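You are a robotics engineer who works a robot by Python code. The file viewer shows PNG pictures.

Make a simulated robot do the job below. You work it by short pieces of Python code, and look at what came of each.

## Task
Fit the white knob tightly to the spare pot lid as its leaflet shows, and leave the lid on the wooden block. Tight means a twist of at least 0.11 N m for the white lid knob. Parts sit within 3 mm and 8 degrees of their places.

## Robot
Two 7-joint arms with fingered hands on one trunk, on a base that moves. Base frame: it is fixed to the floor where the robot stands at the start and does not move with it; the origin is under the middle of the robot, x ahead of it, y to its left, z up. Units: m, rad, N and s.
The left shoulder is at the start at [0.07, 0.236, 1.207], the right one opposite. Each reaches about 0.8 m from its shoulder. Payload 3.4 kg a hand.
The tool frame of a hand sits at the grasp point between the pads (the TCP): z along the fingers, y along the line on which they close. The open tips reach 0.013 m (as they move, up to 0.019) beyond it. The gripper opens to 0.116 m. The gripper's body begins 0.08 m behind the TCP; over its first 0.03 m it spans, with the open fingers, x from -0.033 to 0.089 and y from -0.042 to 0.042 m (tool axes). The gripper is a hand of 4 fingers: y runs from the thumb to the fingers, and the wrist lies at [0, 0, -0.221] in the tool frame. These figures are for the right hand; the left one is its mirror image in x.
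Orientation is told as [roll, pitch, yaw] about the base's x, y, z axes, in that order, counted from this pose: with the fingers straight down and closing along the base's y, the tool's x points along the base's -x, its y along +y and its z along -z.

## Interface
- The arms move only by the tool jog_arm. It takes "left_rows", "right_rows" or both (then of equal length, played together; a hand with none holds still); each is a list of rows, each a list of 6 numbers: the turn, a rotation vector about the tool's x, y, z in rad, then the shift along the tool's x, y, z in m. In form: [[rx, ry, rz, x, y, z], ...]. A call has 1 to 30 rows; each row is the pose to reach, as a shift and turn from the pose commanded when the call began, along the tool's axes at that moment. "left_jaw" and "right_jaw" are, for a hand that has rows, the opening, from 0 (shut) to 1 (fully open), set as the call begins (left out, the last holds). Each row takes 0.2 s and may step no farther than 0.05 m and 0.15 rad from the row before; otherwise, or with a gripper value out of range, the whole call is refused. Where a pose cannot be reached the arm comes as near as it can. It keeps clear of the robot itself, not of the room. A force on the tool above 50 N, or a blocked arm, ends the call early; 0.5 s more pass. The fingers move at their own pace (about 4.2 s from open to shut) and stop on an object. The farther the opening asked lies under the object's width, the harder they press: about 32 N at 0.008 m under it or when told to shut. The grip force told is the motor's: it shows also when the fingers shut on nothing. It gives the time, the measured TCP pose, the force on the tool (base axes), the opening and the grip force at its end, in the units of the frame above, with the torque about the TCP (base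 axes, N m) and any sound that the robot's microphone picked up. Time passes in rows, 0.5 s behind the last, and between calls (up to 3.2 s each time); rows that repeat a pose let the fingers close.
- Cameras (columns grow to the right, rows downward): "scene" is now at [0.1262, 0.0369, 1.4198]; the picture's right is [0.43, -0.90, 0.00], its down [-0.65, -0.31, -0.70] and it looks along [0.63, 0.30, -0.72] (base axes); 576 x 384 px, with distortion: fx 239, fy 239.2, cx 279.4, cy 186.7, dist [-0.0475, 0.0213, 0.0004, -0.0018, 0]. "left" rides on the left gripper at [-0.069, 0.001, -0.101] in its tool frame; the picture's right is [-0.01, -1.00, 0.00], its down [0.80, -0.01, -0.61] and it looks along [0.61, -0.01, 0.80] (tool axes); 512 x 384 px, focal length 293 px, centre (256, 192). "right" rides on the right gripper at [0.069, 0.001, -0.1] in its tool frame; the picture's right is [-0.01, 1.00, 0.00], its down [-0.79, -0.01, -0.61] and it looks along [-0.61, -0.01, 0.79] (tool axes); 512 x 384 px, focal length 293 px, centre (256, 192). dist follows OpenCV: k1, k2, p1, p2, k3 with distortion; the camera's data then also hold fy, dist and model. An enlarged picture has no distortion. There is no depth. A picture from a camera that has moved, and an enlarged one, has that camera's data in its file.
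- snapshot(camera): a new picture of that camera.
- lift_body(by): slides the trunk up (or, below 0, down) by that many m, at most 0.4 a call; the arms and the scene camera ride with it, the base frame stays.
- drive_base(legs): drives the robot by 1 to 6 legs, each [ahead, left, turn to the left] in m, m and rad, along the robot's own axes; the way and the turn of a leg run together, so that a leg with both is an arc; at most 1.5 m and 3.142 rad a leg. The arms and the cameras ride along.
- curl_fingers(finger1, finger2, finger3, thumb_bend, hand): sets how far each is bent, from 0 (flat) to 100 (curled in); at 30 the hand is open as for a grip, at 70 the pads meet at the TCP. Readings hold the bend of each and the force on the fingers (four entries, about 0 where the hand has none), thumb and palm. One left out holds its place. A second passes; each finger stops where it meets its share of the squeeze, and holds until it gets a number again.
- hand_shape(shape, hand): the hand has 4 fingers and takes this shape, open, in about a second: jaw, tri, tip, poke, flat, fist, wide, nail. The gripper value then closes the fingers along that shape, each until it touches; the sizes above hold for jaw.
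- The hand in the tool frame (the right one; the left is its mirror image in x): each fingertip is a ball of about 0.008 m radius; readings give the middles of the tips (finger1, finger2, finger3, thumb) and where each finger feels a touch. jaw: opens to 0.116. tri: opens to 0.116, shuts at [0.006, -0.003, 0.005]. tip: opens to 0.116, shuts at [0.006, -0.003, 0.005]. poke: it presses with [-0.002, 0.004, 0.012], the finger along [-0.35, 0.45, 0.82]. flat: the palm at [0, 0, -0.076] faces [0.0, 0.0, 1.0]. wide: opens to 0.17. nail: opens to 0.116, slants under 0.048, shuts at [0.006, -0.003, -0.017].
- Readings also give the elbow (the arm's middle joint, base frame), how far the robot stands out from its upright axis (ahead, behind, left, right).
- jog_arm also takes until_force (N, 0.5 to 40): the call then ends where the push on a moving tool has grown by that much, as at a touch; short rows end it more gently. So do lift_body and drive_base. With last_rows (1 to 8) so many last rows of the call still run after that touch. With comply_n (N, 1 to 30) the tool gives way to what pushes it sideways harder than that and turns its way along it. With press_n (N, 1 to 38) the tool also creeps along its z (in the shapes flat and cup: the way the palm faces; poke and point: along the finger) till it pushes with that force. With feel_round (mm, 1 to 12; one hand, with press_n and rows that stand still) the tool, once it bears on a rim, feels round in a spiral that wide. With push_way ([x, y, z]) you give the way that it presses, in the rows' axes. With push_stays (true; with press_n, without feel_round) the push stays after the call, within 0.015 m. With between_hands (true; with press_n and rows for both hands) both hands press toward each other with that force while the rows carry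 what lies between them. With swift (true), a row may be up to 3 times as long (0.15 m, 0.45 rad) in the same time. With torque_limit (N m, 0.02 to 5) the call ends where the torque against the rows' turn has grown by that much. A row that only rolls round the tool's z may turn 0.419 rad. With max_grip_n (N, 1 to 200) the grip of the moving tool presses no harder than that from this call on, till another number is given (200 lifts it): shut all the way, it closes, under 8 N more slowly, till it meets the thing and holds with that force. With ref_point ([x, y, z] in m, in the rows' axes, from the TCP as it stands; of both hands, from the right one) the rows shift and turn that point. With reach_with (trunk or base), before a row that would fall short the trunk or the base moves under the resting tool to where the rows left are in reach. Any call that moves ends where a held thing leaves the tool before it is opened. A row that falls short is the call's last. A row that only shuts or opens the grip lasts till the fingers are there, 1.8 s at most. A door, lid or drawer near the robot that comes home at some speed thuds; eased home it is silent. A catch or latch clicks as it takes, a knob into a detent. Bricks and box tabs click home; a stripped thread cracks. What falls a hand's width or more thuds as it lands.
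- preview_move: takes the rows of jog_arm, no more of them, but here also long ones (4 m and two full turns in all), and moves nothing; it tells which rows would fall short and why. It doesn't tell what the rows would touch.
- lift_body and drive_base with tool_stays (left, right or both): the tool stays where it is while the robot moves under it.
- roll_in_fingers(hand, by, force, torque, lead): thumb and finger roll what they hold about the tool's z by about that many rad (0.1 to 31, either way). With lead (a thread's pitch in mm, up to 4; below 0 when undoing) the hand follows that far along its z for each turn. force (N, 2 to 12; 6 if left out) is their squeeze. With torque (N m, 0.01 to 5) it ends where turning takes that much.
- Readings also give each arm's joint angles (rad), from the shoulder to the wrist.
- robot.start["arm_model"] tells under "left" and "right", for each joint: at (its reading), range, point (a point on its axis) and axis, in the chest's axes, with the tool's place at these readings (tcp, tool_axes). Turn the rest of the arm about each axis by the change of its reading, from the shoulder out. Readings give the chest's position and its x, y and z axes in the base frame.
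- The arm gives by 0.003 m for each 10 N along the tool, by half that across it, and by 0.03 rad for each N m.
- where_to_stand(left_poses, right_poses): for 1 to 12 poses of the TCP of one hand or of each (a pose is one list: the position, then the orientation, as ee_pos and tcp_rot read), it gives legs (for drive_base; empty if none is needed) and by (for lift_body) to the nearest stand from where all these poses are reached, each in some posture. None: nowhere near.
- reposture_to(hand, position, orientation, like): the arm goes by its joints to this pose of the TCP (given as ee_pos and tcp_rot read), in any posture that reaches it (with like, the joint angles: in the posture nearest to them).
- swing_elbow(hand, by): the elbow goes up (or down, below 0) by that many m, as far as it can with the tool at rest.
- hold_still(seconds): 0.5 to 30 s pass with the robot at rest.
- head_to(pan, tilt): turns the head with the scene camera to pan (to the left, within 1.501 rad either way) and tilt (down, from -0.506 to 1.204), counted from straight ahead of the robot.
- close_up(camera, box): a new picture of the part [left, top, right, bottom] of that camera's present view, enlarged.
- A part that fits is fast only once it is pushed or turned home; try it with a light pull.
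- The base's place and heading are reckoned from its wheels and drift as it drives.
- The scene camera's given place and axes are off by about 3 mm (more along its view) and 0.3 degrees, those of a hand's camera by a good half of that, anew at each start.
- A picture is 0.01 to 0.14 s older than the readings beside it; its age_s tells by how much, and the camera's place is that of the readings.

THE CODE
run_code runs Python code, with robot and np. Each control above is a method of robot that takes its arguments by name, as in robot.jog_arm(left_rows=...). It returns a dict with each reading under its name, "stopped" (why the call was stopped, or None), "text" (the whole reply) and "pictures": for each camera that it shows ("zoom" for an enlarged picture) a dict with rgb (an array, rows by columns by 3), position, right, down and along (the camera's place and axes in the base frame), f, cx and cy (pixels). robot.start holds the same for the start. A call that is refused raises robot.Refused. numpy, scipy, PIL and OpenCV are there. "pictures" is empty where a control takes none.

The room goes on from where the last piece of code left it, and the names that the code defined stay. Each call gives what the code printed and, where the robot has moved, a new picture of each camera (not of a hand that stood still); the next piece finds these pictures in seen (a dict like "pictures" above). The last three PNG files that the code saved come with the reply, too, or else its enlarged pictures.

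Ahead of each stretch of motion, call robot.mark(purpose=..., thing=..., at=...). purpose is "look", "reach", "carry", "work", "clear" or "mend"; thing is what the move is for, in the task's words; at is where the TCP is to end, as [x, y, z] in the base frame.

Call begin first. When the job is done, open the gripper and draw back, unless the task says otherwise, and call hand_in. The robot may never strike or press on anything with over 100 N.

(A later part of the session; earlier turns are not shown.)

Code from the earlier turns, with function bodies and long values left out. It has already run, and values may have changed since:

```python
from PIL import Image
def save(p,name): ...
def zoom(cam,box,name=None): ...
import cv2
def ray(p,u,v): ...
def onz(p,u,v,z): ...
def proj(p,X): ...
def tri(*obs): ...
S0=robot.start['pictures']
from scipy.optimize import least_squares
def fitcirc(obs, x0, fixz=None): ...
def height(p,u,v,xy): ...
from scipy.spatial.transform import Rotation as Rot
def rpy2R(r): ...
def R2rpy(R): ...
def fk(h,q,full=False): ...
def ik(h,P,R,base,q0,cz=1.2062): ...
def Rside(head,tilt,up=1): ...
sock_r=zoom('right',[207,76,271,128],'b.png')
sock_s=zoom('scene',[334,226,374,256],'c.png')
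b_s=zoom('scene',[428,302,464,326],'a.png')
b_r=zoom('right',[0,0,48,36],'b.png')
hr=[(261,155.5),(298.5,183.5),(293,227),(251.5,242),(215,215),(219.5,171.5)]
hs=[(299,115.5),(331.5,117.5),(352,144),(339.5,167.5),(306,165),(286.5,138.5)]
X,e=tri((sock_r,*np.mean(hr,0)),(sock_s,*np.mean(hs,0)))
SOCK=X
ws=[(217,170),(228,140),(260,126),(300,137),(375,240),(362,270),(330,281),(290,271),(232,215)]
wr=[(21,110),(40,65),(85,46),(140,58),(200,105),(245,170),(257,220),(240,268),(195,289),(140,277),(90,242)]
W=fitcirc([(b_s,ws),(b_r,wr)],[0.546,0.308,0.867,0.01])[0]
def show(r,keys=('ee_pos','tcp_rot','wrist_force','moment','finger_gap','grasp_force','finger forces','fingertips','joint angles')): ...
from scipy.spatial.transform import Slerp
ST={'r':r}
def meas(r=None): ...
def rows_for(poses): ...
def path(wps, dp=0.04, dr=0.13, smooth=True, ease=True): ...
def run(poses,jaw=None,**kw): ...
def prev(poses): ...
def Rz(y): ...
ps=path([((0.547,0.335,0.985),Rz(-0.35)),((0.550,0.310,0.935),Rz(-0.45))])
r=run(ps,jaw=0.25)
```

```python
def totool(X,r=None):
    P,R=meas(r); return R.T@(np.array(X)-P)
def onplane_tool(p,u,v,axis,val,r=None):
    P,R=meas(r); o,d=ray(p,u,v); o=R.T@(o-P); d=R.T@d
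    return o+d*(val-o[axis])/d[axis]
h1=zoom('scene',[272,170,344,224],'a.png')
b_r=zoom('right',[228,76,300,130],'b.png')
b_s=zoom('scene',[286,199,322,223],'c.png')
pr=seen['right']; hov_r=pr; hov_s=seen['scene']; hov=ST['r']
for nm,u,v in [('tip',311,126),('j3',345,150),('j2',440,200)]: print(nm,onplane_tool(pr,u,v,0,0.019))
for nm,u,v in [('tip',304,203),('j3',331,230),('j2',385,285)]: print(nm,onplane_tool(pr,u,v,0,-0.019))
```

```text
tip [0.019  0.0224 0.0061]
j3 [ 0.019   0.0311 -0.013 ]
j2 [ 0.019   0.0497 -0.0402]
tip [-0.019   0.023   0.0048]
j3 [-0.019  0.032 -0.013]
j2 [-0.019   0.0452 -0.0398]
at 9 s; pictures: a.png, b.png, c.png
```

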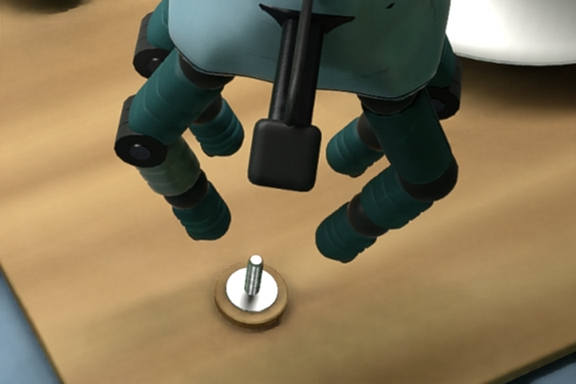

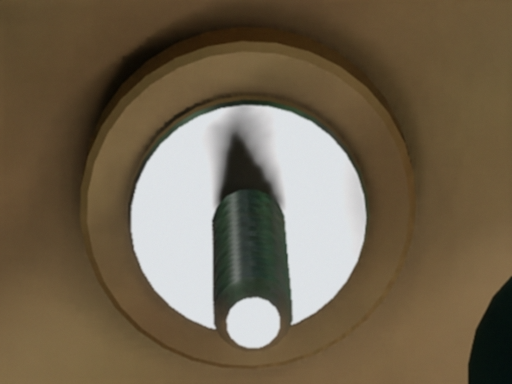

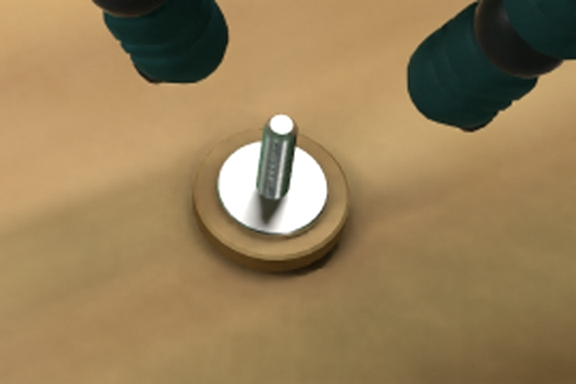

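```python
from scipy.ndimage import map_coordinates, gaussian_filter
def basis(n):
    n=np.array(n,float);n/=np.linalg.norm(n); a=np.array([1.,0,0]);a-=n*(a@n);a/=np.linalg.norm(a); return a,np.cross(n,a),n
def circ(C,rad,n=(0,0,1),th=None):
    a,b,n=basis(n); th=np.linspace(0,2*np.pi,120,endpoint=False) if th is None else np.array(th)
    return np.array(C)[:3]+rad*(np.outer(np.cos(th),a)+np.outer(np.sin(th),b))
def edgepts(p,C,rad,n=(0,0,1),w=5,sign=0,th=None,minG=4):
    img=gaussian_filter(np.asarray(p['rgb']).astype(float),(0.8,0.8,0))
    th=np.linspace(0,2*np.pi,120,endpoint=False) if th is None else np.array(th)
    U=proj(p,circ(C,rad,n,th)); T=proj(p,circ(C,rad,n,th+0.01))-U; c=proj(p,np.array(C)[:3]); out=[]
    for u,t in zip(U,T):
        nn=np.array([t[1],-t[0]])/np.linalg.norm(t); nn*=np.sign(nn@(u-c))
        s=np.arange(-w,w+.01,0.25); Q=u+np.outer(s,nn)
        if Q.min()<1 or Q[:,0].max()>img.shape[1]-2 or Q[:,1].max()>img.shape[0]-2: continue
        v=np.stack([map_coordinates(img[...,k],[Q[:,1],Q[:,0]],order=1) for k in range(3)],1)
        g=gaussian_filter(np.gradient(v,0.25,axis=0),(2,0))
        g=np.linalg.norm(g,axis=1)/1.73 if sign==0 else sign*g.mean(1)
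        i=np.argmax(g)
        if 0<i<len(s)-1 and g[i]>minG: out.append(Q[i])
    return np.array(out)
def onpl(p,pts,C,n):
    pts=np.array(pts,float)
    D=np.outer((pts[:,0]-p['cx'])/p['f'],p['right'])+np.outer((pts[:,1]-p['cy'])/p['f'],p['down'])+np.array(p['along'])
    o=np.array(p['position']); return o+D*(((C-o)@n)/(D@n))[:,None]
def fitc(obs,C,rad,n=(0,0,1),free='xyzr'):
    n=np.array(n,float); x0=np.r_[np.array(C)[:3],rad,n[0]/n[2],n[1]/n[2]]; idx=['xyzrab'.index(c) for c in free]
    def full(y): x=x0.copy();x[idx]=x0[idx]+y*1e-3;return x
    def res(y):
        x=full(y); nn=np.array([x[4],x[5],1.])
        return np.concatenate([np.linalg.norm(onpl(p,pts,x[:3],nn)-x[:3],axis=1)/x[3]-1 for p,pts in obs])*rad*1000
    s=least_squares(res,np.zeros(len(idx)),loss='cauchy',f_scale=max(0.05,rad*3)); return full(s.x),np.median(abs(s.fun))
def draw(p,name,curves=(),pts=()):
    im=np.ascontiguousarray(np.asarray(p['rgb']).astype(np.uint8)).copy()
    for X in curves:
        U=proj(p,X); cv2.polylines(im,[np.round(U*16).astype(np.int32)],True,(255,0,0),1,cv2.LINE_AA,4)
    for q in pts: cv2.circle(im,tuple(int(round(x)) for x in q),1,(0,0,255),-1)
    Image.fromarray(im).save(name)
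x,e=fitc([(b_r,[(131,215),(165,135),(245,104),(330,133),(367,215),(335,298),(165,297)])],[0.547,0.31,0.864],0.01,free='xyz');print(x,e)
pts=edgepts(b_r,x,0.01,sign=-1,w=4,minG=15)
x,e=fitc([(b_r,pts)],x,0.01,free='xyz');print(x,e,totool(x[:3]))
draw(b_r,'a.png',[circ(x,0.01)],pts)
print('tip',height(b_r,253,322,x))
xs,e=fitc([(b_s,[(219,187),(240,150),(305,150),(327,187),(310,221),(273,233),(235,220)])],x,0.01,free='xy');print(xs,e,height(b_s,281,124,xs))
o=np.array([0.4804,0.5524,1.2093]);d=W[:3]-o;print(o+d*(x[2]-o[2])/d[2])
BOLT=x[:3].copy()
print(totool(hov_r['position']),meas()[1].T@hov_r['along'],meas()[1].T@hov_r['right'], ST['P'])
```

```text
[0.5479 0.3144 0.8643 0.01   0.     0.    ] 0.01965171673830035
[0.5484 0.3141 0.8629 0.01   0.     0.    ] 0.010492495678411373 [0.0013 0.0049 0.0713]
tip [0.5484 0.3141 0.8835]
[0.5479 0.3151 0.8629 0.01   0.     0.    ] 0.08620734933082463 [0.5478 0.315  0.883 ]
[0.5486 0.3115 0.8629]
[ 0.0683  0.0012 -0.1008] [-0.6073 -0.0045  0.7944] [-0.0071  0.9999  0.0003] [0.55  0.31  0.935]
at 9 s; pictures: a.png
```

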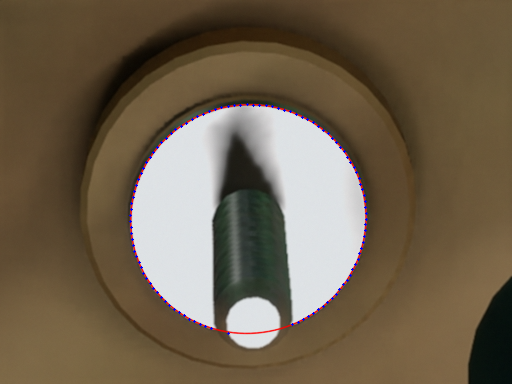

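```python
def sync(): ST['P']=meas()[0]
sync()
Rg=Rz(-0.45)
G=np.array([0.548,0.3142,0.876])-Rg@np.array([0.019,0.0003,0.005])
robot.mark(purpose='reach',thing='bolt',at=G.tolist())
ps=path([(G+[0,0,0.022],Rg),(G,Rg)],dp=0.02)
r=run(ps,jaw=0.14); show(r)
b_r=zoom('right',[196,80,316,170],'a.png')
b_s=zoom('scene',[280,190,328,222],'b.png')
```

```text
stopped: None | t 10.1
   ee_pos [0.5661, 0.3063, 0.8836]
   tcp_rot [-0.002, 0.005, -0.448]
   wrist_force [0.2, 0.8, 0.9]
   moment [0.01, 0.0, 0.03]
   finger_gap 0.0163
   grasp_force 0.1
   finger forces [0.0, 0.0, 0.1, 0.0, 0.1, 0.1]
   fingertips [[0.0192, 0.0159, 0.0044], [-0.0195, 0.0159, 0.0039], [-0.0182, -0.016, 0.0038], [0.0192, -0.0161, 0.0044]]
   joint angles [1.194, 1.025, -1.447, 1.918, 1.321, -1.45, -0.093]
  * right joints allow a turn about the tool's z of [3.142, -2.793]
at 10 s; pictures: scene, right, a.png, b.png
```

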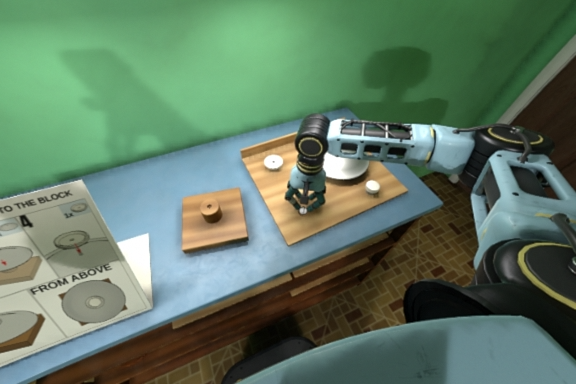

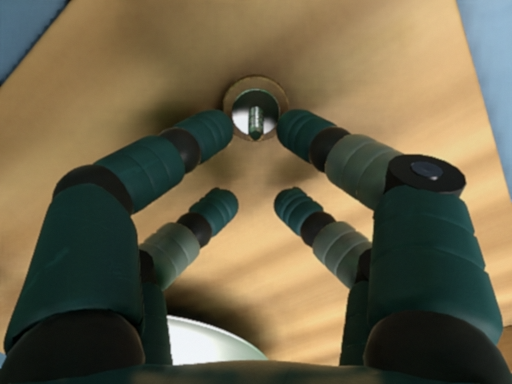

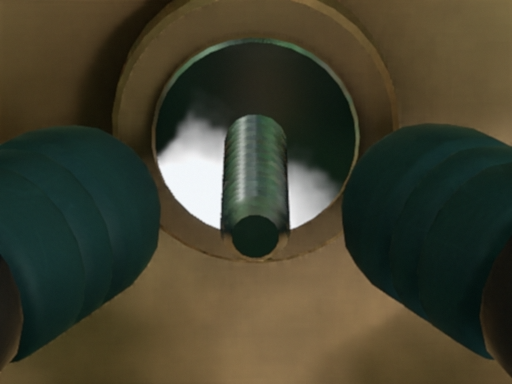

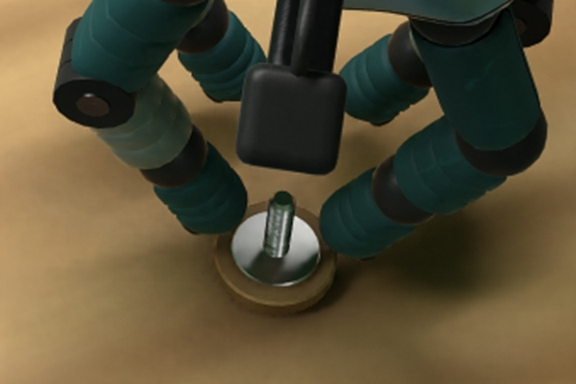

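```python
s=robot.snapshot(camera='right'); print(s['text'][:600]); print(s.keys())
print(b_r['position'],seen['right']['position'],r['pictures'].keys())
x,e=fitc([(b_r,[(156,143),(180,77),(255,42),(330,77),(355,143),(335,200),(180,205),(215,229),(295,230)])],BOLT,0.0099,free='xyz');print(x,e,totool(x[:3]))
t=height(b_r,256,236,x);print(t,totool(t))
P,R=meas()
for f in r['right_fingertips']: print(proj(b_r,P+R@np.array(f)))
print(totool(b_r['position']))
```

```text
taken
dict_keys(['stopped', 'text', 'taken', 'pictures'])
[0.5065 0.3347 0.9829] [0.5065 0.3347 0.9829] dict_keys([])
[0.5498 0.3131 0.8646 0.0099 0.     0.    ] 0.03433027504752254 [ 0.0176 -0.0009  0.019 ]
[0.5498 0.3132 0.8845] [ 0.0177 -0.0008 -0.0008]
[444.6737 192.2326]
[414.9964 531.8018]
[115.9532 524.8332]
[ 83.3959 194.9036]
[ 0.0665 -0.0004 -0.099 ]
at 10 s; pictures: none, as the robot has not moved
```

```python
# fixed camera-in-tool transform, averaged over readings
Ms=[]
for rr,pp in ((robot.start,S0['right']),(hov,hov_r),(r,b_r)):
    Ms.append(rpy2R(rr['right_tcp_rot']).T@np.stack([pp['right'],pp['down'],pp['along']],1))
CR=Rot.from_matrix(Ms).mean().as_matrix(); CP=np.array([0.0687,0.0008,-0.100]); print(CR.T)
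def hz(box,name=None):
    p=dict(zoom('right',box,name)); p['rep']={k:np.array(p[k]) for k in ('position','right','down','along')}
    M=ST['R']@CR; p['position']=ST['P']+ST['R']@CP; p['right'],p['down'],p['along']=M.T; p['P']=ST['P'].copy();p['R']=ST['R'].copy()
    return p
def camtcp(p):
    q=p.get('rep',p); R=np.stack([q['right'],q['down'],q['along']],1)@CR.T; return q['position']-R@CP,R2rpy(R)
def tt(X): return ST['R'].T@(np.array(X)[:3]-ST['P'])
G=ST['P']+[0,0,-0.003]+ST['R']@np.array([0,0.0004,0])
r=run([(G,Rg)]*5,jaw=0,max_grip_n=14); show(r)
b_r=hz([196,80,316,170],'a.png'); print(camtcp(b_r),ST['P'])
```

```text
[[-0.0084  1.     -0.0006]
 [-0.7947 -0.007  -0.607 ]
 [-0.607  -0.0046  0.7947]]
stopped: None | t 11.5
   ee_pos [0.5661, 0.3068, 0.879]
   tcp_rot [0.0, 0.005, -0.448]
   wrist_force [0.7, -1.6, -0.2]
   moment [-0.02, 0.01, 0.03]
   finger_gap 0.002
   grasp_force 13.8
   finger forces [13.2, 0.1, 0.0, 0.1, 13.2, 0.0]
   fingertips [[0.0187, 0.0074, 0.0032], [-0.0192, 0.0058, 0.0028], [-0.0199, -0.0045, 0.003], [0.0185, -0.0066, 0.0035]]
   joint angles [1.187, 1.021, -1.45, 1.913, 1.316, -1.442, -0.094]
  * left_mean force [0.0, -0.03, 0.05]
  * right_mean force [0.22, -0.32, 0.22]
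  * right_touch [[0.019, 0.0039, 0.0046], None, None, [0.02, -0.002, 0.0049]]
  * right joints allow a turn about the tool's z of [3.142, -2.793]
(array([0.5668, 0.3046, 0.8795]), array([-0.0022,  0.0037, -0.446 ])) [0.5652 0.306  0.878 ]
at 12 s; pictures: scene, right, a.png
```

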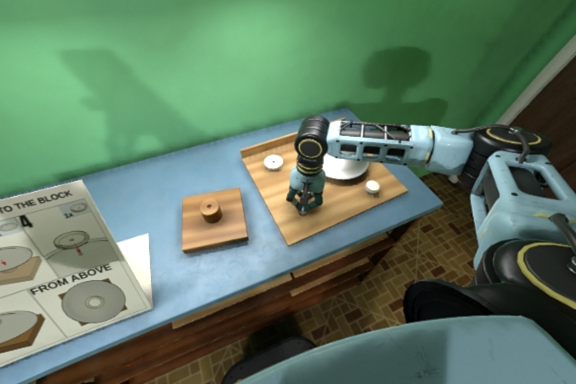

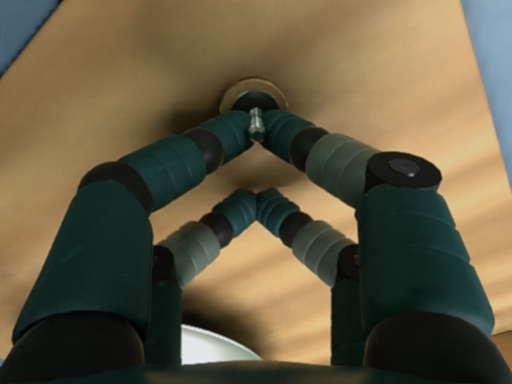

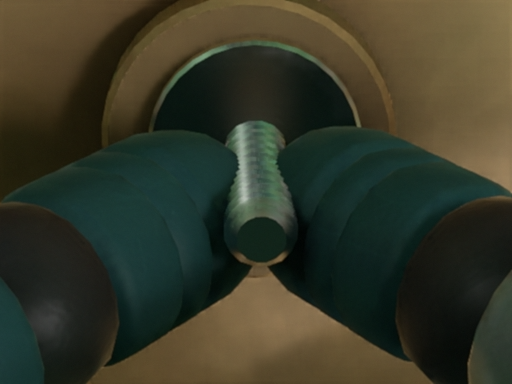

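```python
PIN=np.array([0.019,0.0008,0.0045])
def tiltR(R,head,ang):
    ax=np.cross([0,0,-1.],[np.cos(head),np.sin(head),0]); return Rot.from_rotvec(ax*ang).as_matrix()@R
Rm=tiltR(Rz(-0.45),np.radians(155),np.radians(30))
Pm=np.array([0.57,0.45,0.965])-Rm@PIN
v=np.array(hov_s['position'])-[0.57,0.45,0.955];v/=np.linalg.norm(v);print('rel elev',np.degrees(np.arcsin(-Rm[:,2]@v)))
BASE=(0.1025,0.481,0.134)
print(ik('right',Pm,Rm,BASE,np.array(r['right_joint angles'])))
up=[(G+[0,0,z],Rg) for z in (0.006,0.016,0.034)]
sv=ST['P'].copy(); ST['P']=up[-1][0]; ps=up+path([(Pm,Rm)]); ST['P']=sv
prev(ps)
```

```text
rel elev 24.397846341944486
(array([ 1.2802,  0.4801, -1.2787,  1.2349,  1.7873, -1.7674, -0.2112]), np.float64(0.00020828296407728242), array([0.4644, 0.1861, 1.1413]))
every row is in reach
right fingertips at the last pose, as now bent (base frame): [[0.574, 0.456, 0.967], [0.603, 0.439, 0.949], [0.598, 0.43, 0.949], [0.567, 0.443, 0.967]]
at 12 s; pictures: scene
```

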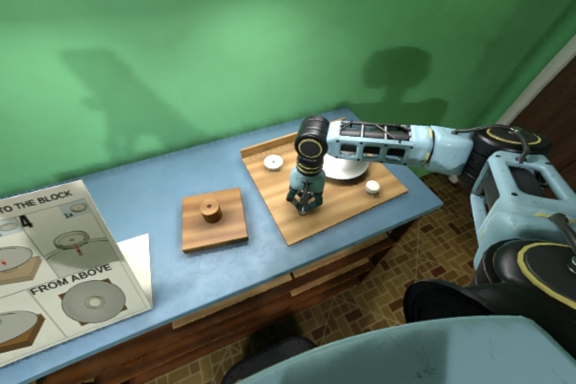

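```python
robot.mark(purpose='carry',thing='bolt',at=[0.609,0.540,0.929])
r=run(ps); show(r)
def scene_px(X):
    p=robot.snapshot(camera='scene')['pictures']['scene']
    d=np.array(X)[:3]-p['position']; c=np.array([[d@p['right'],d@p['down'],d@p['along']]])
    K=np.array([[p['f'],0,p['cx']],[0,p['fy'],p['cy']],[0,0,1.]])
    return cv2.projectPoints(c,np.zeros(3),np.zeros(3),K,np.array(p['dist']))[0][0,0]
def sz(X,w=36,name=None):
    u,v=scene_px(X); return zoom('scene',[int(round(x)) for x in (u-w/2,v-w/3,u+w/2,v+w/3)],name)
hx_s=sz(ST['P']+ST['R']@np.array([0.019,0,0.015]),30,'a.png')
hx_r=hz([196,80,316,170],'b.png')
```

```text
stopped: stopped in row 5 (right hand): the held thing left the tool; the commanded pose is now the measured one | t 12.8
   ee_pos [0.5696, 0.3339, 0.9216]
   tcp_rot [-0.008, 0.102, -0.447]
   wrist_force [0.6, 0.7, -0.5]
   moment [0.0, -0.01, 0.0]
   finger_gap 0.0001
   grasp_force 8.6
   finger forces [0.0, 0.0, 0.0, 0.0, 0.0, 0.1]
   fingertips [[0.0185, 0.006, 0.0041], [-0.0192, 0.0058, 0.0028], [-0.0199, -0.0045, 0.003], [0.0186, -0.0046, 0.0029]]
   joint angles [1.25, 0.934, -1.379, 1.838, 1.47, -1.571, -0.103]
  * right joints allow a turn about the tool's z of [3.142, -2.793]
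  * stopped in row 5 (right hand) the held thing left the tool; the commanded pose is now the measured one
at 13 s; pictures: scene, right, a.png, b.png
```

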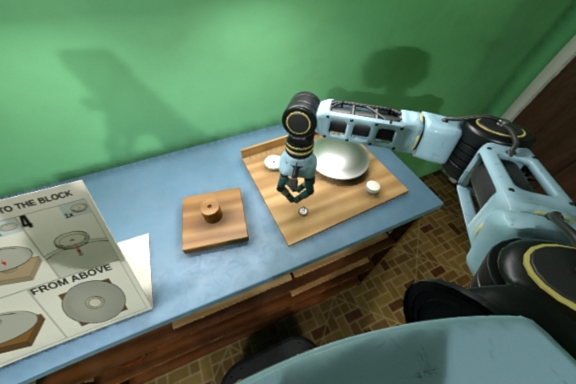

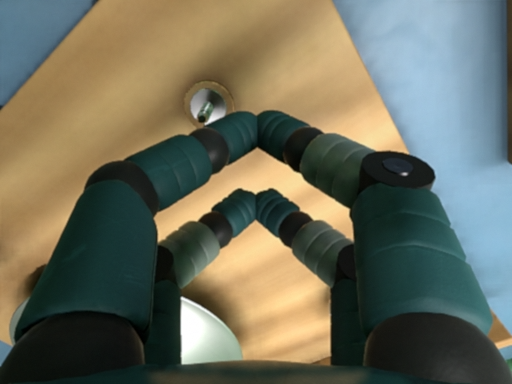

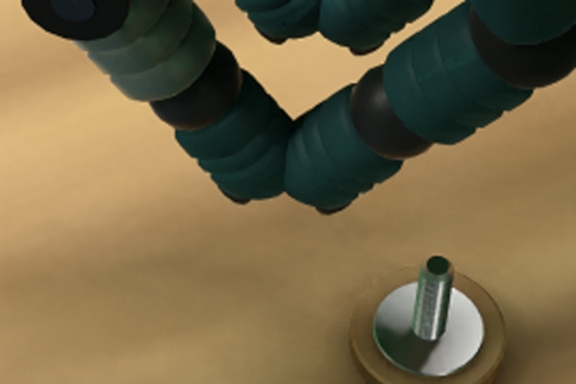

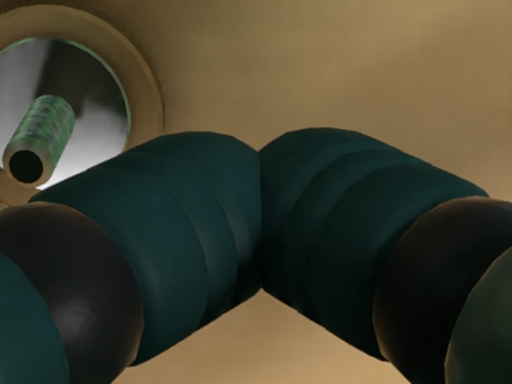

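```python
b_s=sz(BOLT+[0,0,0.005],27,'a.png')
b_r=hz([168,72,248,132],'b.png')
print(r['text'])
```

```text
time: 12.8
left_ee_pos: [0.3957, 0.9699, 1.1928]
left_tcp_rot: [-0.002, 0.004, 0.134]
left_wrist_force: [-0.6, -0.2, -0.4]
left_moment: [0.0, -0.03, -0.01]
left_finger_gap: 0.1158
left_grasp_force: 0.0
left_shape: jaw
left_bend: [30.0, 30.0, 30.0, 30.0]
left_finger forces: [0.0, 0.0, 0.1, 0.0, 0.1, 0.1]
left_fingertips: [[-0.0187, 0.0663, 0.0051], [0.0186, 0.0663, 0.0046], [0.0185, -0.0659, 0.0053], [-0.019, -0.0658, 0.0049]]
left_joint angles: [0.281, 1.995, 0.079, 1.777, -1.077, 1.831, -1.344]
left_elbow: [0.1028, 0.9707, 1.3253]
right_ee_pos: [0.5696, 0.3339, 0.9216]
right_tcp_rot: [-0.008, 0.102, -0.447]
right_wrist_force: [0.6, 0.7, -0.5]
right_moment: [0.0, -0.01, 0.0]
right_finger_gap: 0.0001
right_grasp_force: 8.6
right_shape: tip
right_bend: [71.0, 71.0, 71.0, 72.0]
right_finger forces: [0.0, 0.0, 0.0, 0.0, 0.0, 0.1]
right_fingertips: [[0.0185, 0.006, 0.0041], [-0.0192, 0.0058, 0.0028], [-0.0199, -0.0045, 0.003], [0.0186, -0.0046, 0.0029]]
right_joint angles: [1.25, 0.934, -1.379, 1.838, 1.47, -1.571, -0.103]
right_elbow: [0.4055, 0.079, 1.1522]
right joints allow a turn about the tool's z of: [3.142, -2.793]
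trunk travel left (down, up): [-0.714, 0.226]
robot x, y, heading: [0.1025, 0.4794, 0.136]
stands out: [0.517, 0.263, 0.554, 0.507]
chest position: [0.104, 0.4836, 1.2068]
chest axes: [[0.9909, 0.1346, -0.0029], [-0.1346, 0.9909, -0.0011], [0.0027, 0.0015, 1.0]]
head pan, tilt: [-0.401, 0.902]
stopped in row 5 (right hand): the held thing left the tool; the commanded pose is now the measured one
at 13 s; pictures: a.png, b.png
```

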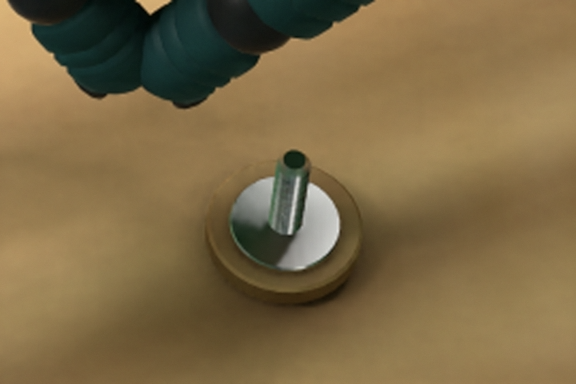

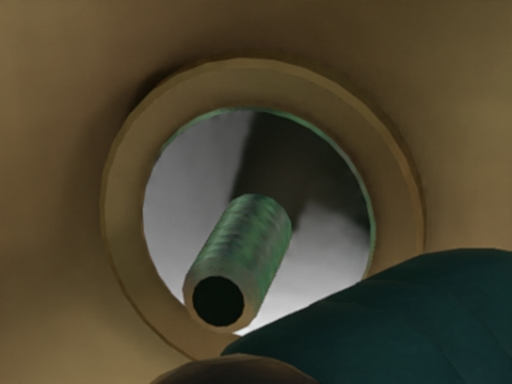

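```python
x,e=fitc([(b_r,[(143,205),(170,137),(245,106),(325,135),(377,228),(368,270),(180,300),(152,258)])],BOLT,0.0101,free='xyz');print(x,e,tt(x))
print(height(b_r,218,300,x))
o,d=ray(hx_r,260.5,219.5);o=tt(o);d=ST['R'].T@d;print('pinch',o+d*(0.0035-o[2])/d[2])
PIN=np.array([0.0188,0.0008,0.0038])
G=x[:3]+[0,0,0.011]-Rg@PIN; print(G)
robot.mark(purpose='mend',thing='bolt',at=G.tolist())
ps=path([(G+[0,0.002,0.028],Rg),(G,Rg)],dp=0.016)
r=run(ps,jaw=0.125); show(r)
b_r=hz([196,80,316,170],'a.png'); print(camtcp(b_r))
```

```text
[0.5464 0.3154 0.8637 0.0101 0.     0.    ] 0.0050793794314064385 [ 0.007  -0.0262  0.0592]
[0.5463 0.3154 0.8848]
pinch [0.0189 0.0008 0.0035]
[0.5629 0.3065 0.8785]
stopped: None | t 14.3
   ee_pos [0.5632, 0.3067, 0.8786]
   tcp_rot [-0.001, 0.003, -0.448]
   wrist_force [0.8, -0.4, 1.2]
   moment [0.0, 0.01, 0.0]
   finger_gap 0.0158
   grasp_force 0.1
   finger forces [0.0, 0.0, 0.1, 0.1, 0.0, 0.0]
   fingertips [[0.0189, 0.0153, 0.005], [-0.019, 0.0154, 0.0046], [-0.019, -0.0162, 0.0044], [0.0193, -0.0155, 0.0056]]
   joint angles [1.164, 1.026, -1.429, 1.923, 1.304, -1.447, -0.089]
  * right joints allow a turn about the tool's z of [3.142, -2.967]
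(array([0.5633, 0.3049, 0.8782]), array([ 0.0012,  0.0031, -0.4486]))
at 14 s; pictures: scene, right, a.png
```

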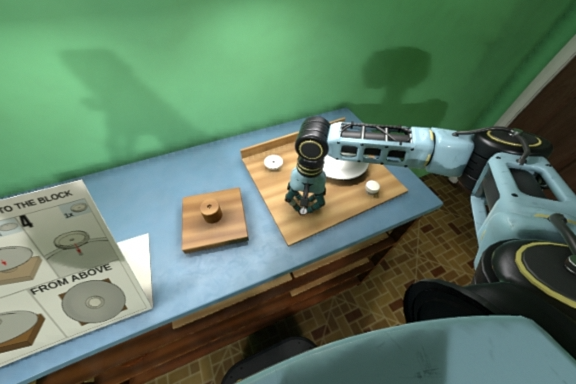

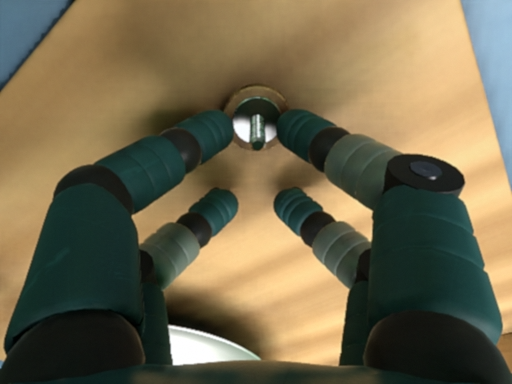

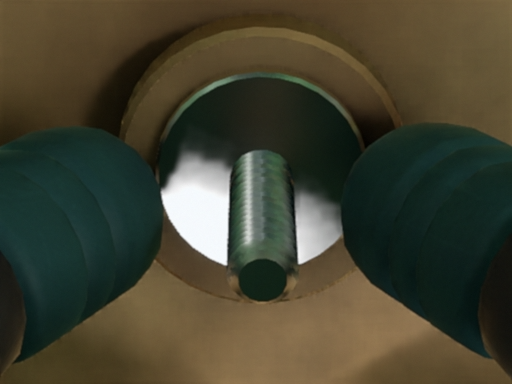

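```python
b2=hz([220,92,292,154],'b.png')
x,e=fitc([(b_r,[(160,180),(187,105),(262,72),(335,104),(362,150),(335,248),(185,240),(222,264),(300,266)])],x,0.0101,free='xyz');print(x,e,tt(x))
pts=np.r_[edgepts(b_r,x,0.0101,w=3,minG=6)]
x,e=fitc([(b_r,pts)],x,0.0100,free='xyz');print(x,e,tt(x))
t=height(b_r,262,279.5,x);print(t,tt(t))
draw(b_r,'a.png',[circ(x,0.01),circ(ST['P']+ST['R']@PIN,0.003),circ(x[:3]+[0,0,0.011],0.003)],pts)
```

```text
[0.5475 0.3153 0.8638 0.0101 0.     0.    ] 0.07564976719246846 [0.0177 0.0012 0.0146]
[0.5471 0.3152 0.8643 0.01   0.     0.    ] 0.0189020356958558 [0.018  0.0009 0.0142]
[0.5471 0.3152 0.8846] [ 0.018   0.0009 -0.0061]
at 14 s; pictures: b.png, a.png
```

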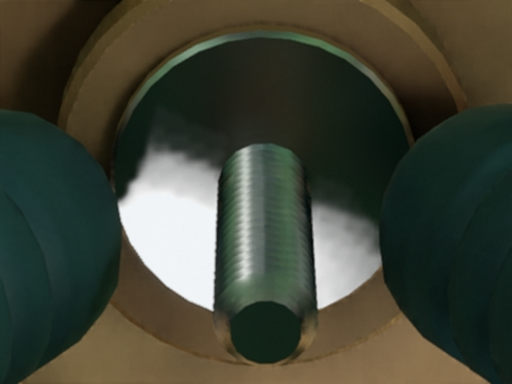

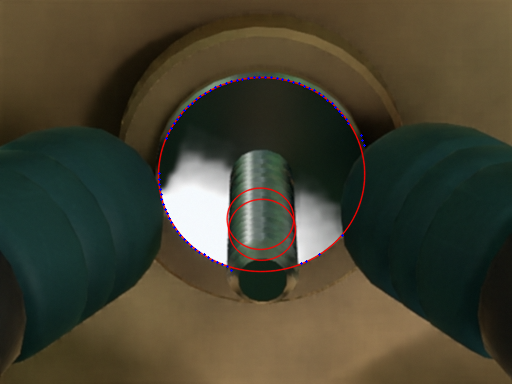

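```python
G=ST['P']+ST['R']@np.array([-0.0009,0.0002,0])
r=run([(G,Rg)]*4,jaw=0,max_grip_n=5); show(r)
b_r=hz([196,80,316,170],'a.png'); print(camtcp(b_r),ST['P'])
b_s=sz(BOLT+[0,0,0.008],30,'b.png')
```

```text
stopped: None | t 16.1
   ee_pos [0.5633, 0.3068, 0.8787]
   tcp_rot [0.001, 0.002, -0.446]
   wrist_force [0.5, -0.3, 0.4]
   moment [0.0, 0.03, 0.01]
   finger_gap 0.0012
   grasp_force 5.2
   finger forces [5.4, 0.1, 0.0, 0.1, 5.4, 0.0]
   fingertips [[0.019, 0.0101, 0.0045], [-0.0192, 0.0058, 0.0021], [-0.0194, -0.0052, 0.0031], [0.0194, -0.009, 0.0053]]
   joint angles [1.164, 1.026, -1.429, 1.923, 1.304, -1.447, -0.089]
  * left_mean force [0.05, -0.24, -0.16]
  * right_mean force [-0.21, -0.18, -0.23]
  * right_touch [[0.0176, 0.008, 0.0099], None, None, [0.0193, -0.0061, 0.0102]]
  * right joints allow a turn about the tool's z of [3.142, -2.967]
(array([0.5635, 0.305 , 0.8782]), array([ 0.0015,  0.0026, -0.4485])) [0.5638 0.3063 0.8785]
at 16 s; pictures: scene, right, a.png, b.png
```

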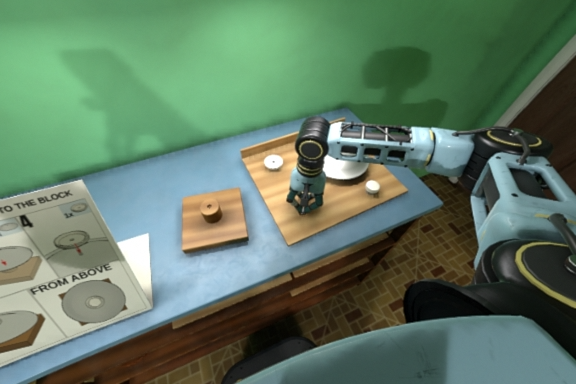

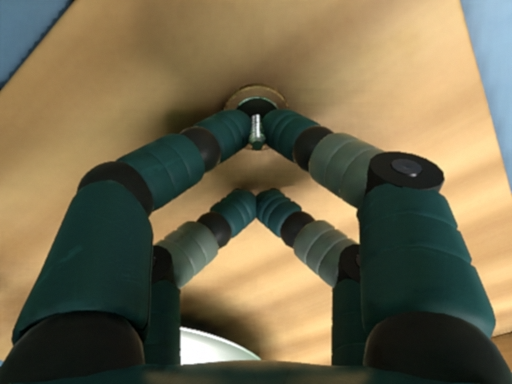

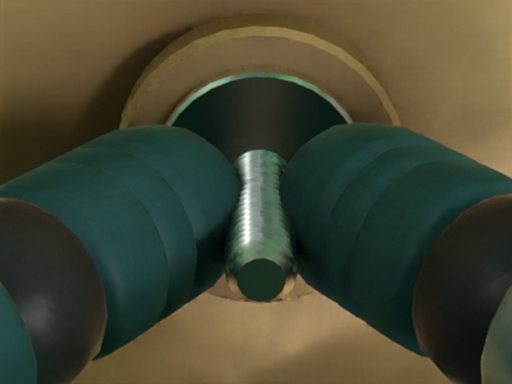

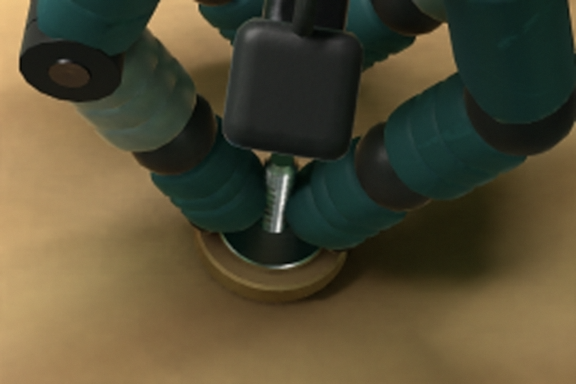

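```python
robot.mark(purpose='carry',thing='bolt',at=[0.609,0.540,0.929])
r=run([(G+[0,0,z],Rg) for z in (0.003,0.007,0.012)]); show(r)
b_r=hz([196,80,316,170],'a.png'); print(camtcp(b_r),ST['P'])
b_s=sz(BOLT+[0,0,0.012],30,'b.png')
```

```text
stopped: None | t 17.1
   ee_pos [0.5635, 0.3041, 0.891]
   tcp_rot [0.001, 0.002, -0.446]
   wrist_force [0.7, -0.3, -0.4]
   moment [0.01, 0.02, 0.0]
   finger_gap 0.0012
   grasp_force 4.6
   finger forces [5.3, 0.0, 0.0, 0.0, 5.2, 0.0]
   fingertips [[0.019, 0.0101, 0.0045], [-0.0192, 0.0058, 0.0021], [-0.0194, -0.0052, 0.0031], [0.0191, -0.0072, 0.0046]]
   joint angles [1.18, 1.037, -1.412, 1.941, 1.323, -1.473, -0.087]
  * right_touch [[0.0179, 0.0077, 0.0108], None, None, [0.0184, -0.0054, 0.0097]]
  * right joints allow a turn about the tool's z of [3.142, -2.793]
(array([0.5637, 0.305 , 0.8911]), array([ 0.0008,  0.003 , -0.4493])) [0.5638 0.3063 0.8905]
at 17 s; pictures: scene, right, a.png, b.png
```

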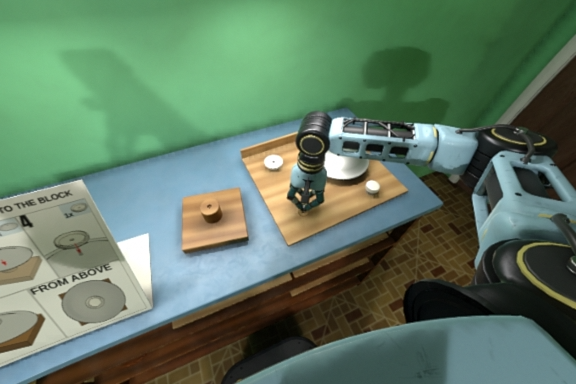

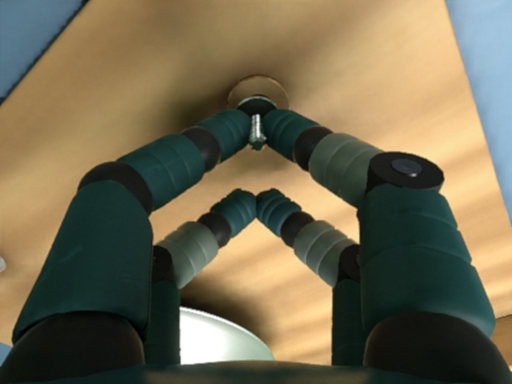

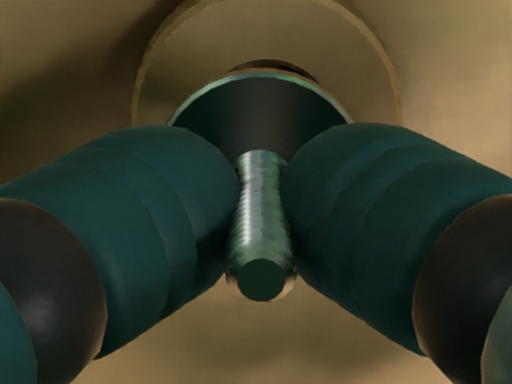

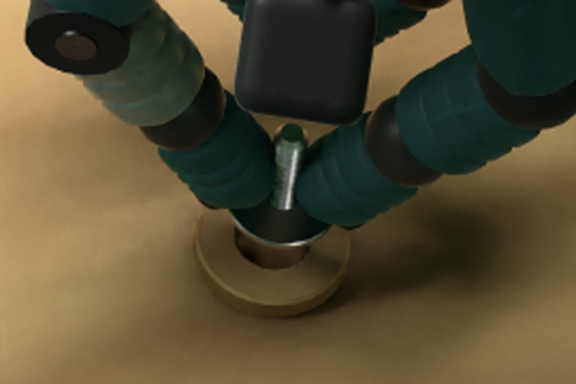

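```python
ps=path([(G+[0,0.008,0.03],Rg),(Pm,Rm)],dp=0.028,dr=0.11)
r=run(ps); show(r)
hx_s=sz(ST['P']+ST['R']@np.array([0.018,0,0.013]),30,'a.png')
hx_r=hz([196,80,316,170],'b.png')
```

```text
stopped: None | t 19.9
   ee_pos [0.5876, 0.4389, 0.9598]
   tcp_rot [-0.008, 0.517, -0.456]
   wrist_force [-0.1, 0.5, -0.1]
   moment [0.01, 0.03, -0.03]
   finger_gap 0.001
   grasp_force 5.3
   finger forces [5.4, 0.0, 0.0, 0.0, 5.5, 0.0]
   fingertips [[0.019, 0.0101, 0.0045], [-0.0192, 0.0058, 0.0021], [-0.0194, -0.0052, 0.0031], [0.0191, -0.0072, 0.0046]]
   joint angles [1.297, 0.503, -1.297, 1.244, 1.801, -1.759, -0.218]
  * right_touch [[0.0175, 0.0062, 0.0089], None, None, [0.0188, -0.0054, 0.01]]
  * right joints allow a turn about the tool's z of [3.316, -2.793]
at 20 s; pictures: scene, right, a.png, b.png
```

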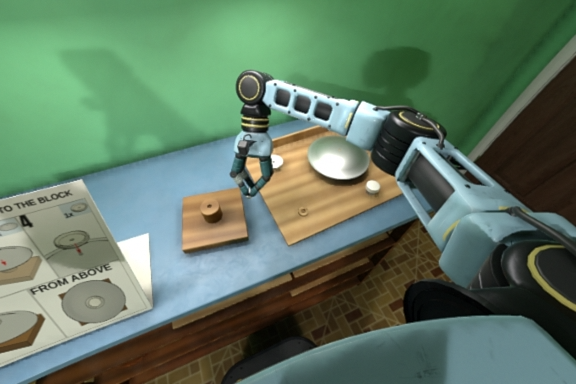

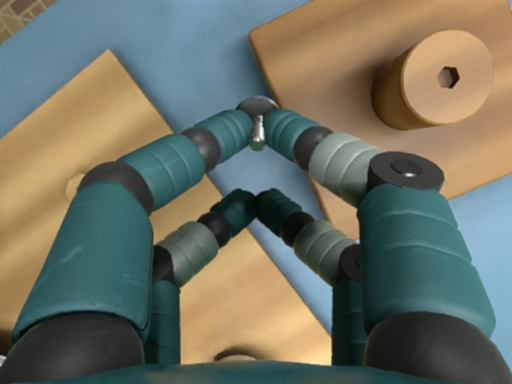

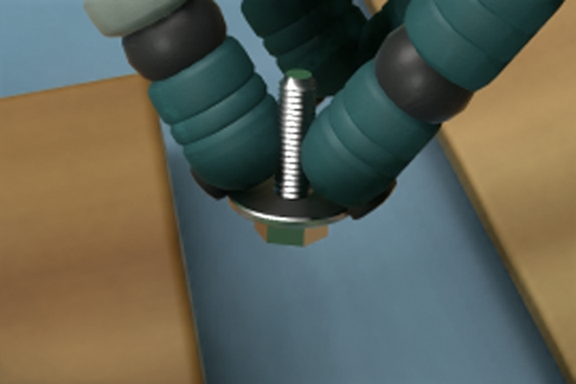

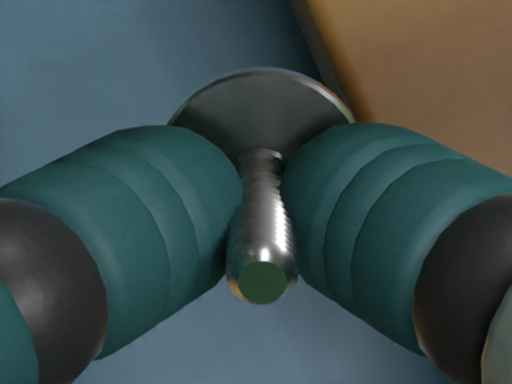

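```python
def crop(p,box,k,name):
    im=Image.fromarray(np.asarray(p['rgb']).astype(np.uint8)).crop(box); im.resize((im.width*k,im.height*k),Image.BICUBIC).save(name)
crop(hx_s,(220,180,360,260),6,'a.png')
sk=hz([400,25,512,125],'b.png')
lid_s2=zoom('scene',[296,130,386,190],'c.png')
knob_s2=zoom('scene',[355,175,391,199])
disc_r=hz([30,160,110,220])
```

```text
at 20 s; pictures: a.png, b.png, c.png
```

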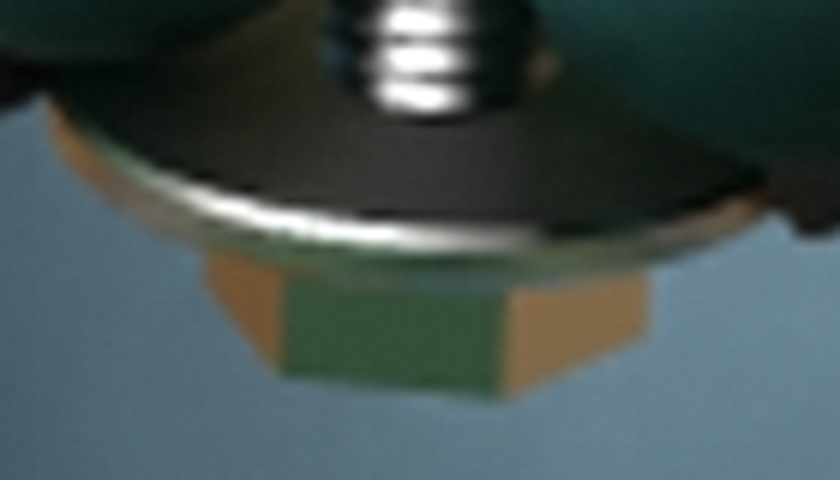

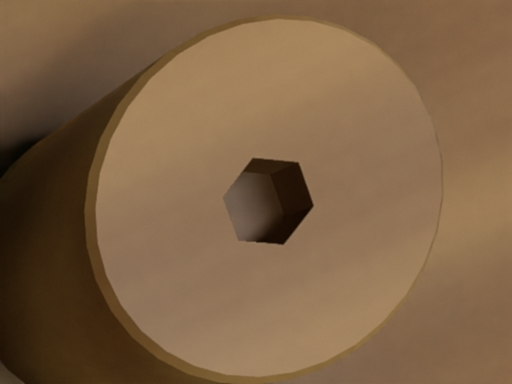

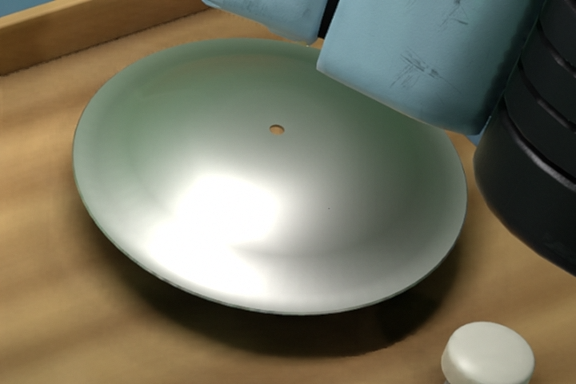

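```python
cor=np.array([(205,287),(279,374),(502,402),(649,337)])/6+[220,180]-0.42
tip_s=np.array([298.5,74]); tip_r=np.array([262.5,283])
wr=[(172,126),(200,96),(262,72),(322,93),(348,120)]
ws=np.array([(160,172),(300,213),(450,225),(600,222),(720,200)])/6+[220,180]-0.42
P,R=ST['P'],ST['R']
def model(q):
    c=q[:3]*1e-3; Rb=Rot.from_rotvec([q[3],q[4],0]).as_matrix()
    return c,Rb
def res(q):
    c,Rb=model(q); phi,L,Hh,rh=q[5],q[6]*1e-3,q[7]*1e-3,q[8]*1e-3; off=q[9:11]
    W=lambda v: P+R@(c+Rb@np.array(v))
    o=[]
    for k in range(4):
        a=phi+np.radians(90-60*k); o+=list(proj(hx_s,W([rh*np.cos(a),rh*np.sin(a),Hh]))+off-cor[k])
    o+=list(proj(hx_s,W([0,0,-L]))+off-tip_s); o+=list(proj(hx_r,W([0,0,-L]))-tip_r)
    o+=list((np.linalg.norm(onpl(hx_r,wr,W([0,0,0]),R@Rb[:,2])-W([0,0,0]),axis=1)-0.0099)*1e4)
    o+=list((np.linalg.norm(onpl(hx_s,ws-off,W([0,0,0]),R@Rb[:,2])-W([0,0,0]),axis=1)-0.0099)*2e3)
    o+=[(q[2]-14.3)*3,(q[6]-20.3)*3]
    return np.array(o)
s=least_squares(res,[18,1,14.3,0,0,0,20.3,6,5.8,0,0]);print(s.x,np.degrees(s.x[3:6]),np.round(s.fun,1))
BQ=s.x
hr=[(252,157.5),(298.5,162),(313.5,205),(284,244.5),(238.5,240.5),(223,198)]
H=np.array([onz(sk,u,v,0.9126) for u,v in hr]);c=H.mean(0)
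print(c,np.linalg.norm(H-c,axis=1),(np.degrees(np.arctan2(*(H-c)[:,1::-1].T))+30)%60-30)
print(tri((sk,*np.mean(hr,0)),(sock_r,256.4,199.1),(sock_s,*np.mean(hs,0))))
```

```text
[18.4413  1.0071 14.3236  0.0002  0.0462 -0.0954 20.0876  6.4823  5.8755
  7.7549 -9.6511] [ 0.0091  2.6466 -5.468 ] [-0.2  0.3 -0.2  0.   0.  -0.5 -0.2  0.2  0.8 -0.7  0.4 -0.4 -0.7 -1.4
  2.6 -0.2 -1.  -0.2 -0.2 -0.7 -0.1  0.5  0.1 -0.6]
[0.5869 0.5576 0.9126] [0.0066 0.0066 0.0064 0.0065 0.0065 0.0064] [-1.1266 -1.6137 -0.6553 -1.3293 -1.2602 -0.3609]
(array([0.5861, 0.5486, 0.9241]), [np.float64(0.001195039549151159), np.float64(0.0014979715143509326), np.float64(0.002156189270222871)])
at 20 s; pictures: none, as the robot has not moved
```

```python
sk_s=sz(SOCK,36,'c.png')
bc,bR=model(BQ); HB=bc+bR@[0,0,0.0065]
PSI=np.radians(-36.8)
Ri=Rz(PSI)@bR.T
S1=np.array([0.589,0.553,0.914])
T=S1+[0,0,0.012]-Ri@HB
robot.mark(purpose='carry',thing='bolt',at=(T-[0,0,0.017]).tolist())
ps=path([(T+[0,-0.012,0.018],tiltR(Ri,np.radians(155),0.04)),(T,Ri)],dp=0.025,dr=0.11)
r=run(ps); show(r)
h_r=hz([176,20,336,170],'a.png'); print(camtcp(h_r),ST['P'])
hx_r=hz([196,80,316,170])
h_s=sz(S1+[0,0,0.008],40,'b.png')
```

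```text
stopped: None | t 21.9
   ee_pos [0.6029, 0.5411, 0.9469]
   tcp_rot [0.003, -0.051, -0.644]
   wrist_force [0.1, 0.2, 0.2]
   moment [0.03, -0.02, 0.04]
   finger_gap 0.001
   grasp_force 4.6
   finger forces [5.4, 0.1, 0.1, 0.0, 5.2, 0.1]
   fingertips [[0.019, 0.0101, 0.0045], [-0.0192, 0.0058, 0.0021], [-0.0194, -0.0052, 0.0031], [0.0191, -0.0072, 0.0046]]
   joint angles [1.431, 0.215, -1.499, 1.36, 1.379, -1.597, 0.346]
  * right_touch [[0.0174, 0.0069, 0.0095], None, None, [0.0195, -0.0051, 0.0105]]
  * right joints allow a turn about the tool's z of [2.793, -3.316]
(array([0.6046, 0.5394, 0.9481]), array([ 0.0014, -0.0518, -0.6452])) [0.6026 0.5416 0.9477]
at 22 s; pictures: scene, right, c.png, a.png, b.png
```

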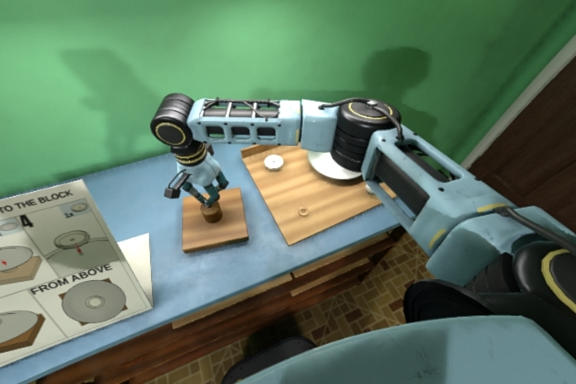

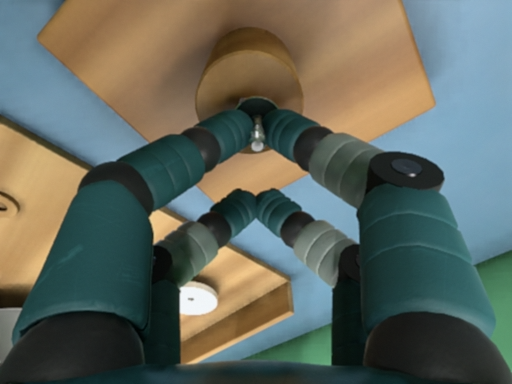

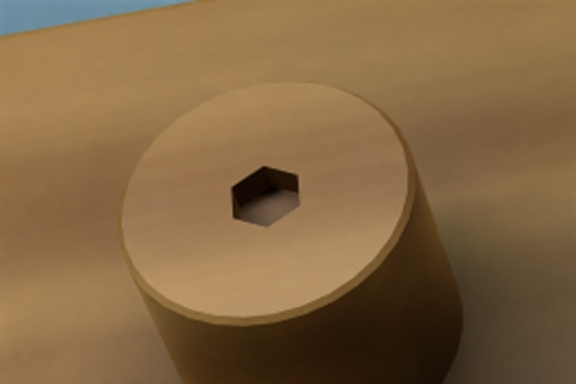

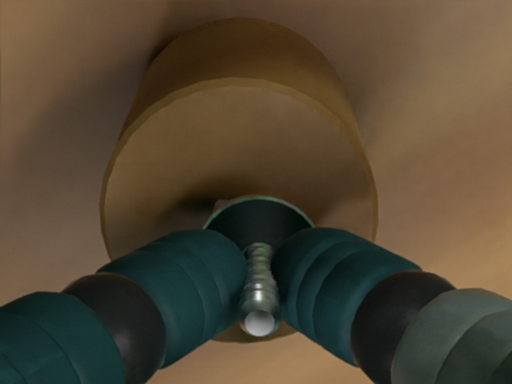

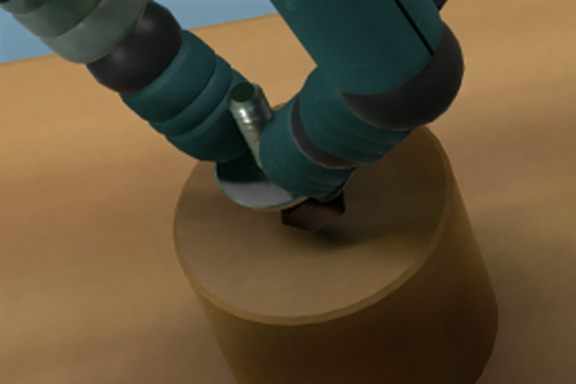

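```python
x,e=fitc([(sock_r,[(86,180),(140,68),(255,25),(375,75),(426,190),(370,318),(260,356),(135,305)])],SOCK,0.024,free='xyr');
pts=edgepts(sock_r,x,x[3],w=2.5,sign=-1,minG=2);x,e=fitc([(sock_r,pts)],x,x[3],free='xyr');print('top r',x,e)
RP=0.024
def post(p,x0,th=None):
    x=np.array(x0)[:3]
    for w in (4,2):
        pts=edgepts(p,x,RP,w=w,sign=-1,minG=1.5,th=th); x,e=fitc([(p,pts)],x,RP,free='xyz')
    return x,e,pts
x,e=fitc([(h_r,[(104,205),(125,140),(180,97),(240,85),(300,98),(352,145),(373,205),(255,341)])],S1,RP,free='xyz');print(x,e)
pts=edgepts(h_r,x,RP,w=2,sign=-1,minG=1.5); x,e=fitc([(h_r,pts)],x,RP,free='xyz');print(x,e,len(pts))
draw(h_r,'a.png',[circ(x,0.025)-[0,0,0.001]],pts); XP=x[:3].copy()
print('head bottom',ST['P']+ST['R']@HB)
save(hx_r,'b.png'); crop(h_s,(200,70,380,250),4,'c.png')
```

```text
top r [0.592  0.5482 0.9126 0.0237 0.     0.    ] 0.025981062647429512
[0.5884 0.549  0.9168 0.024  0.     0.    ] 0.027755227968143004
[0.5885 0.5488 0.9165 0.024  0.     0.    ] 0.034138059216066274 46
head bottom [0.589 0.553 0.926]
at 22 s; pictures: a.png, b.png, c.png
```

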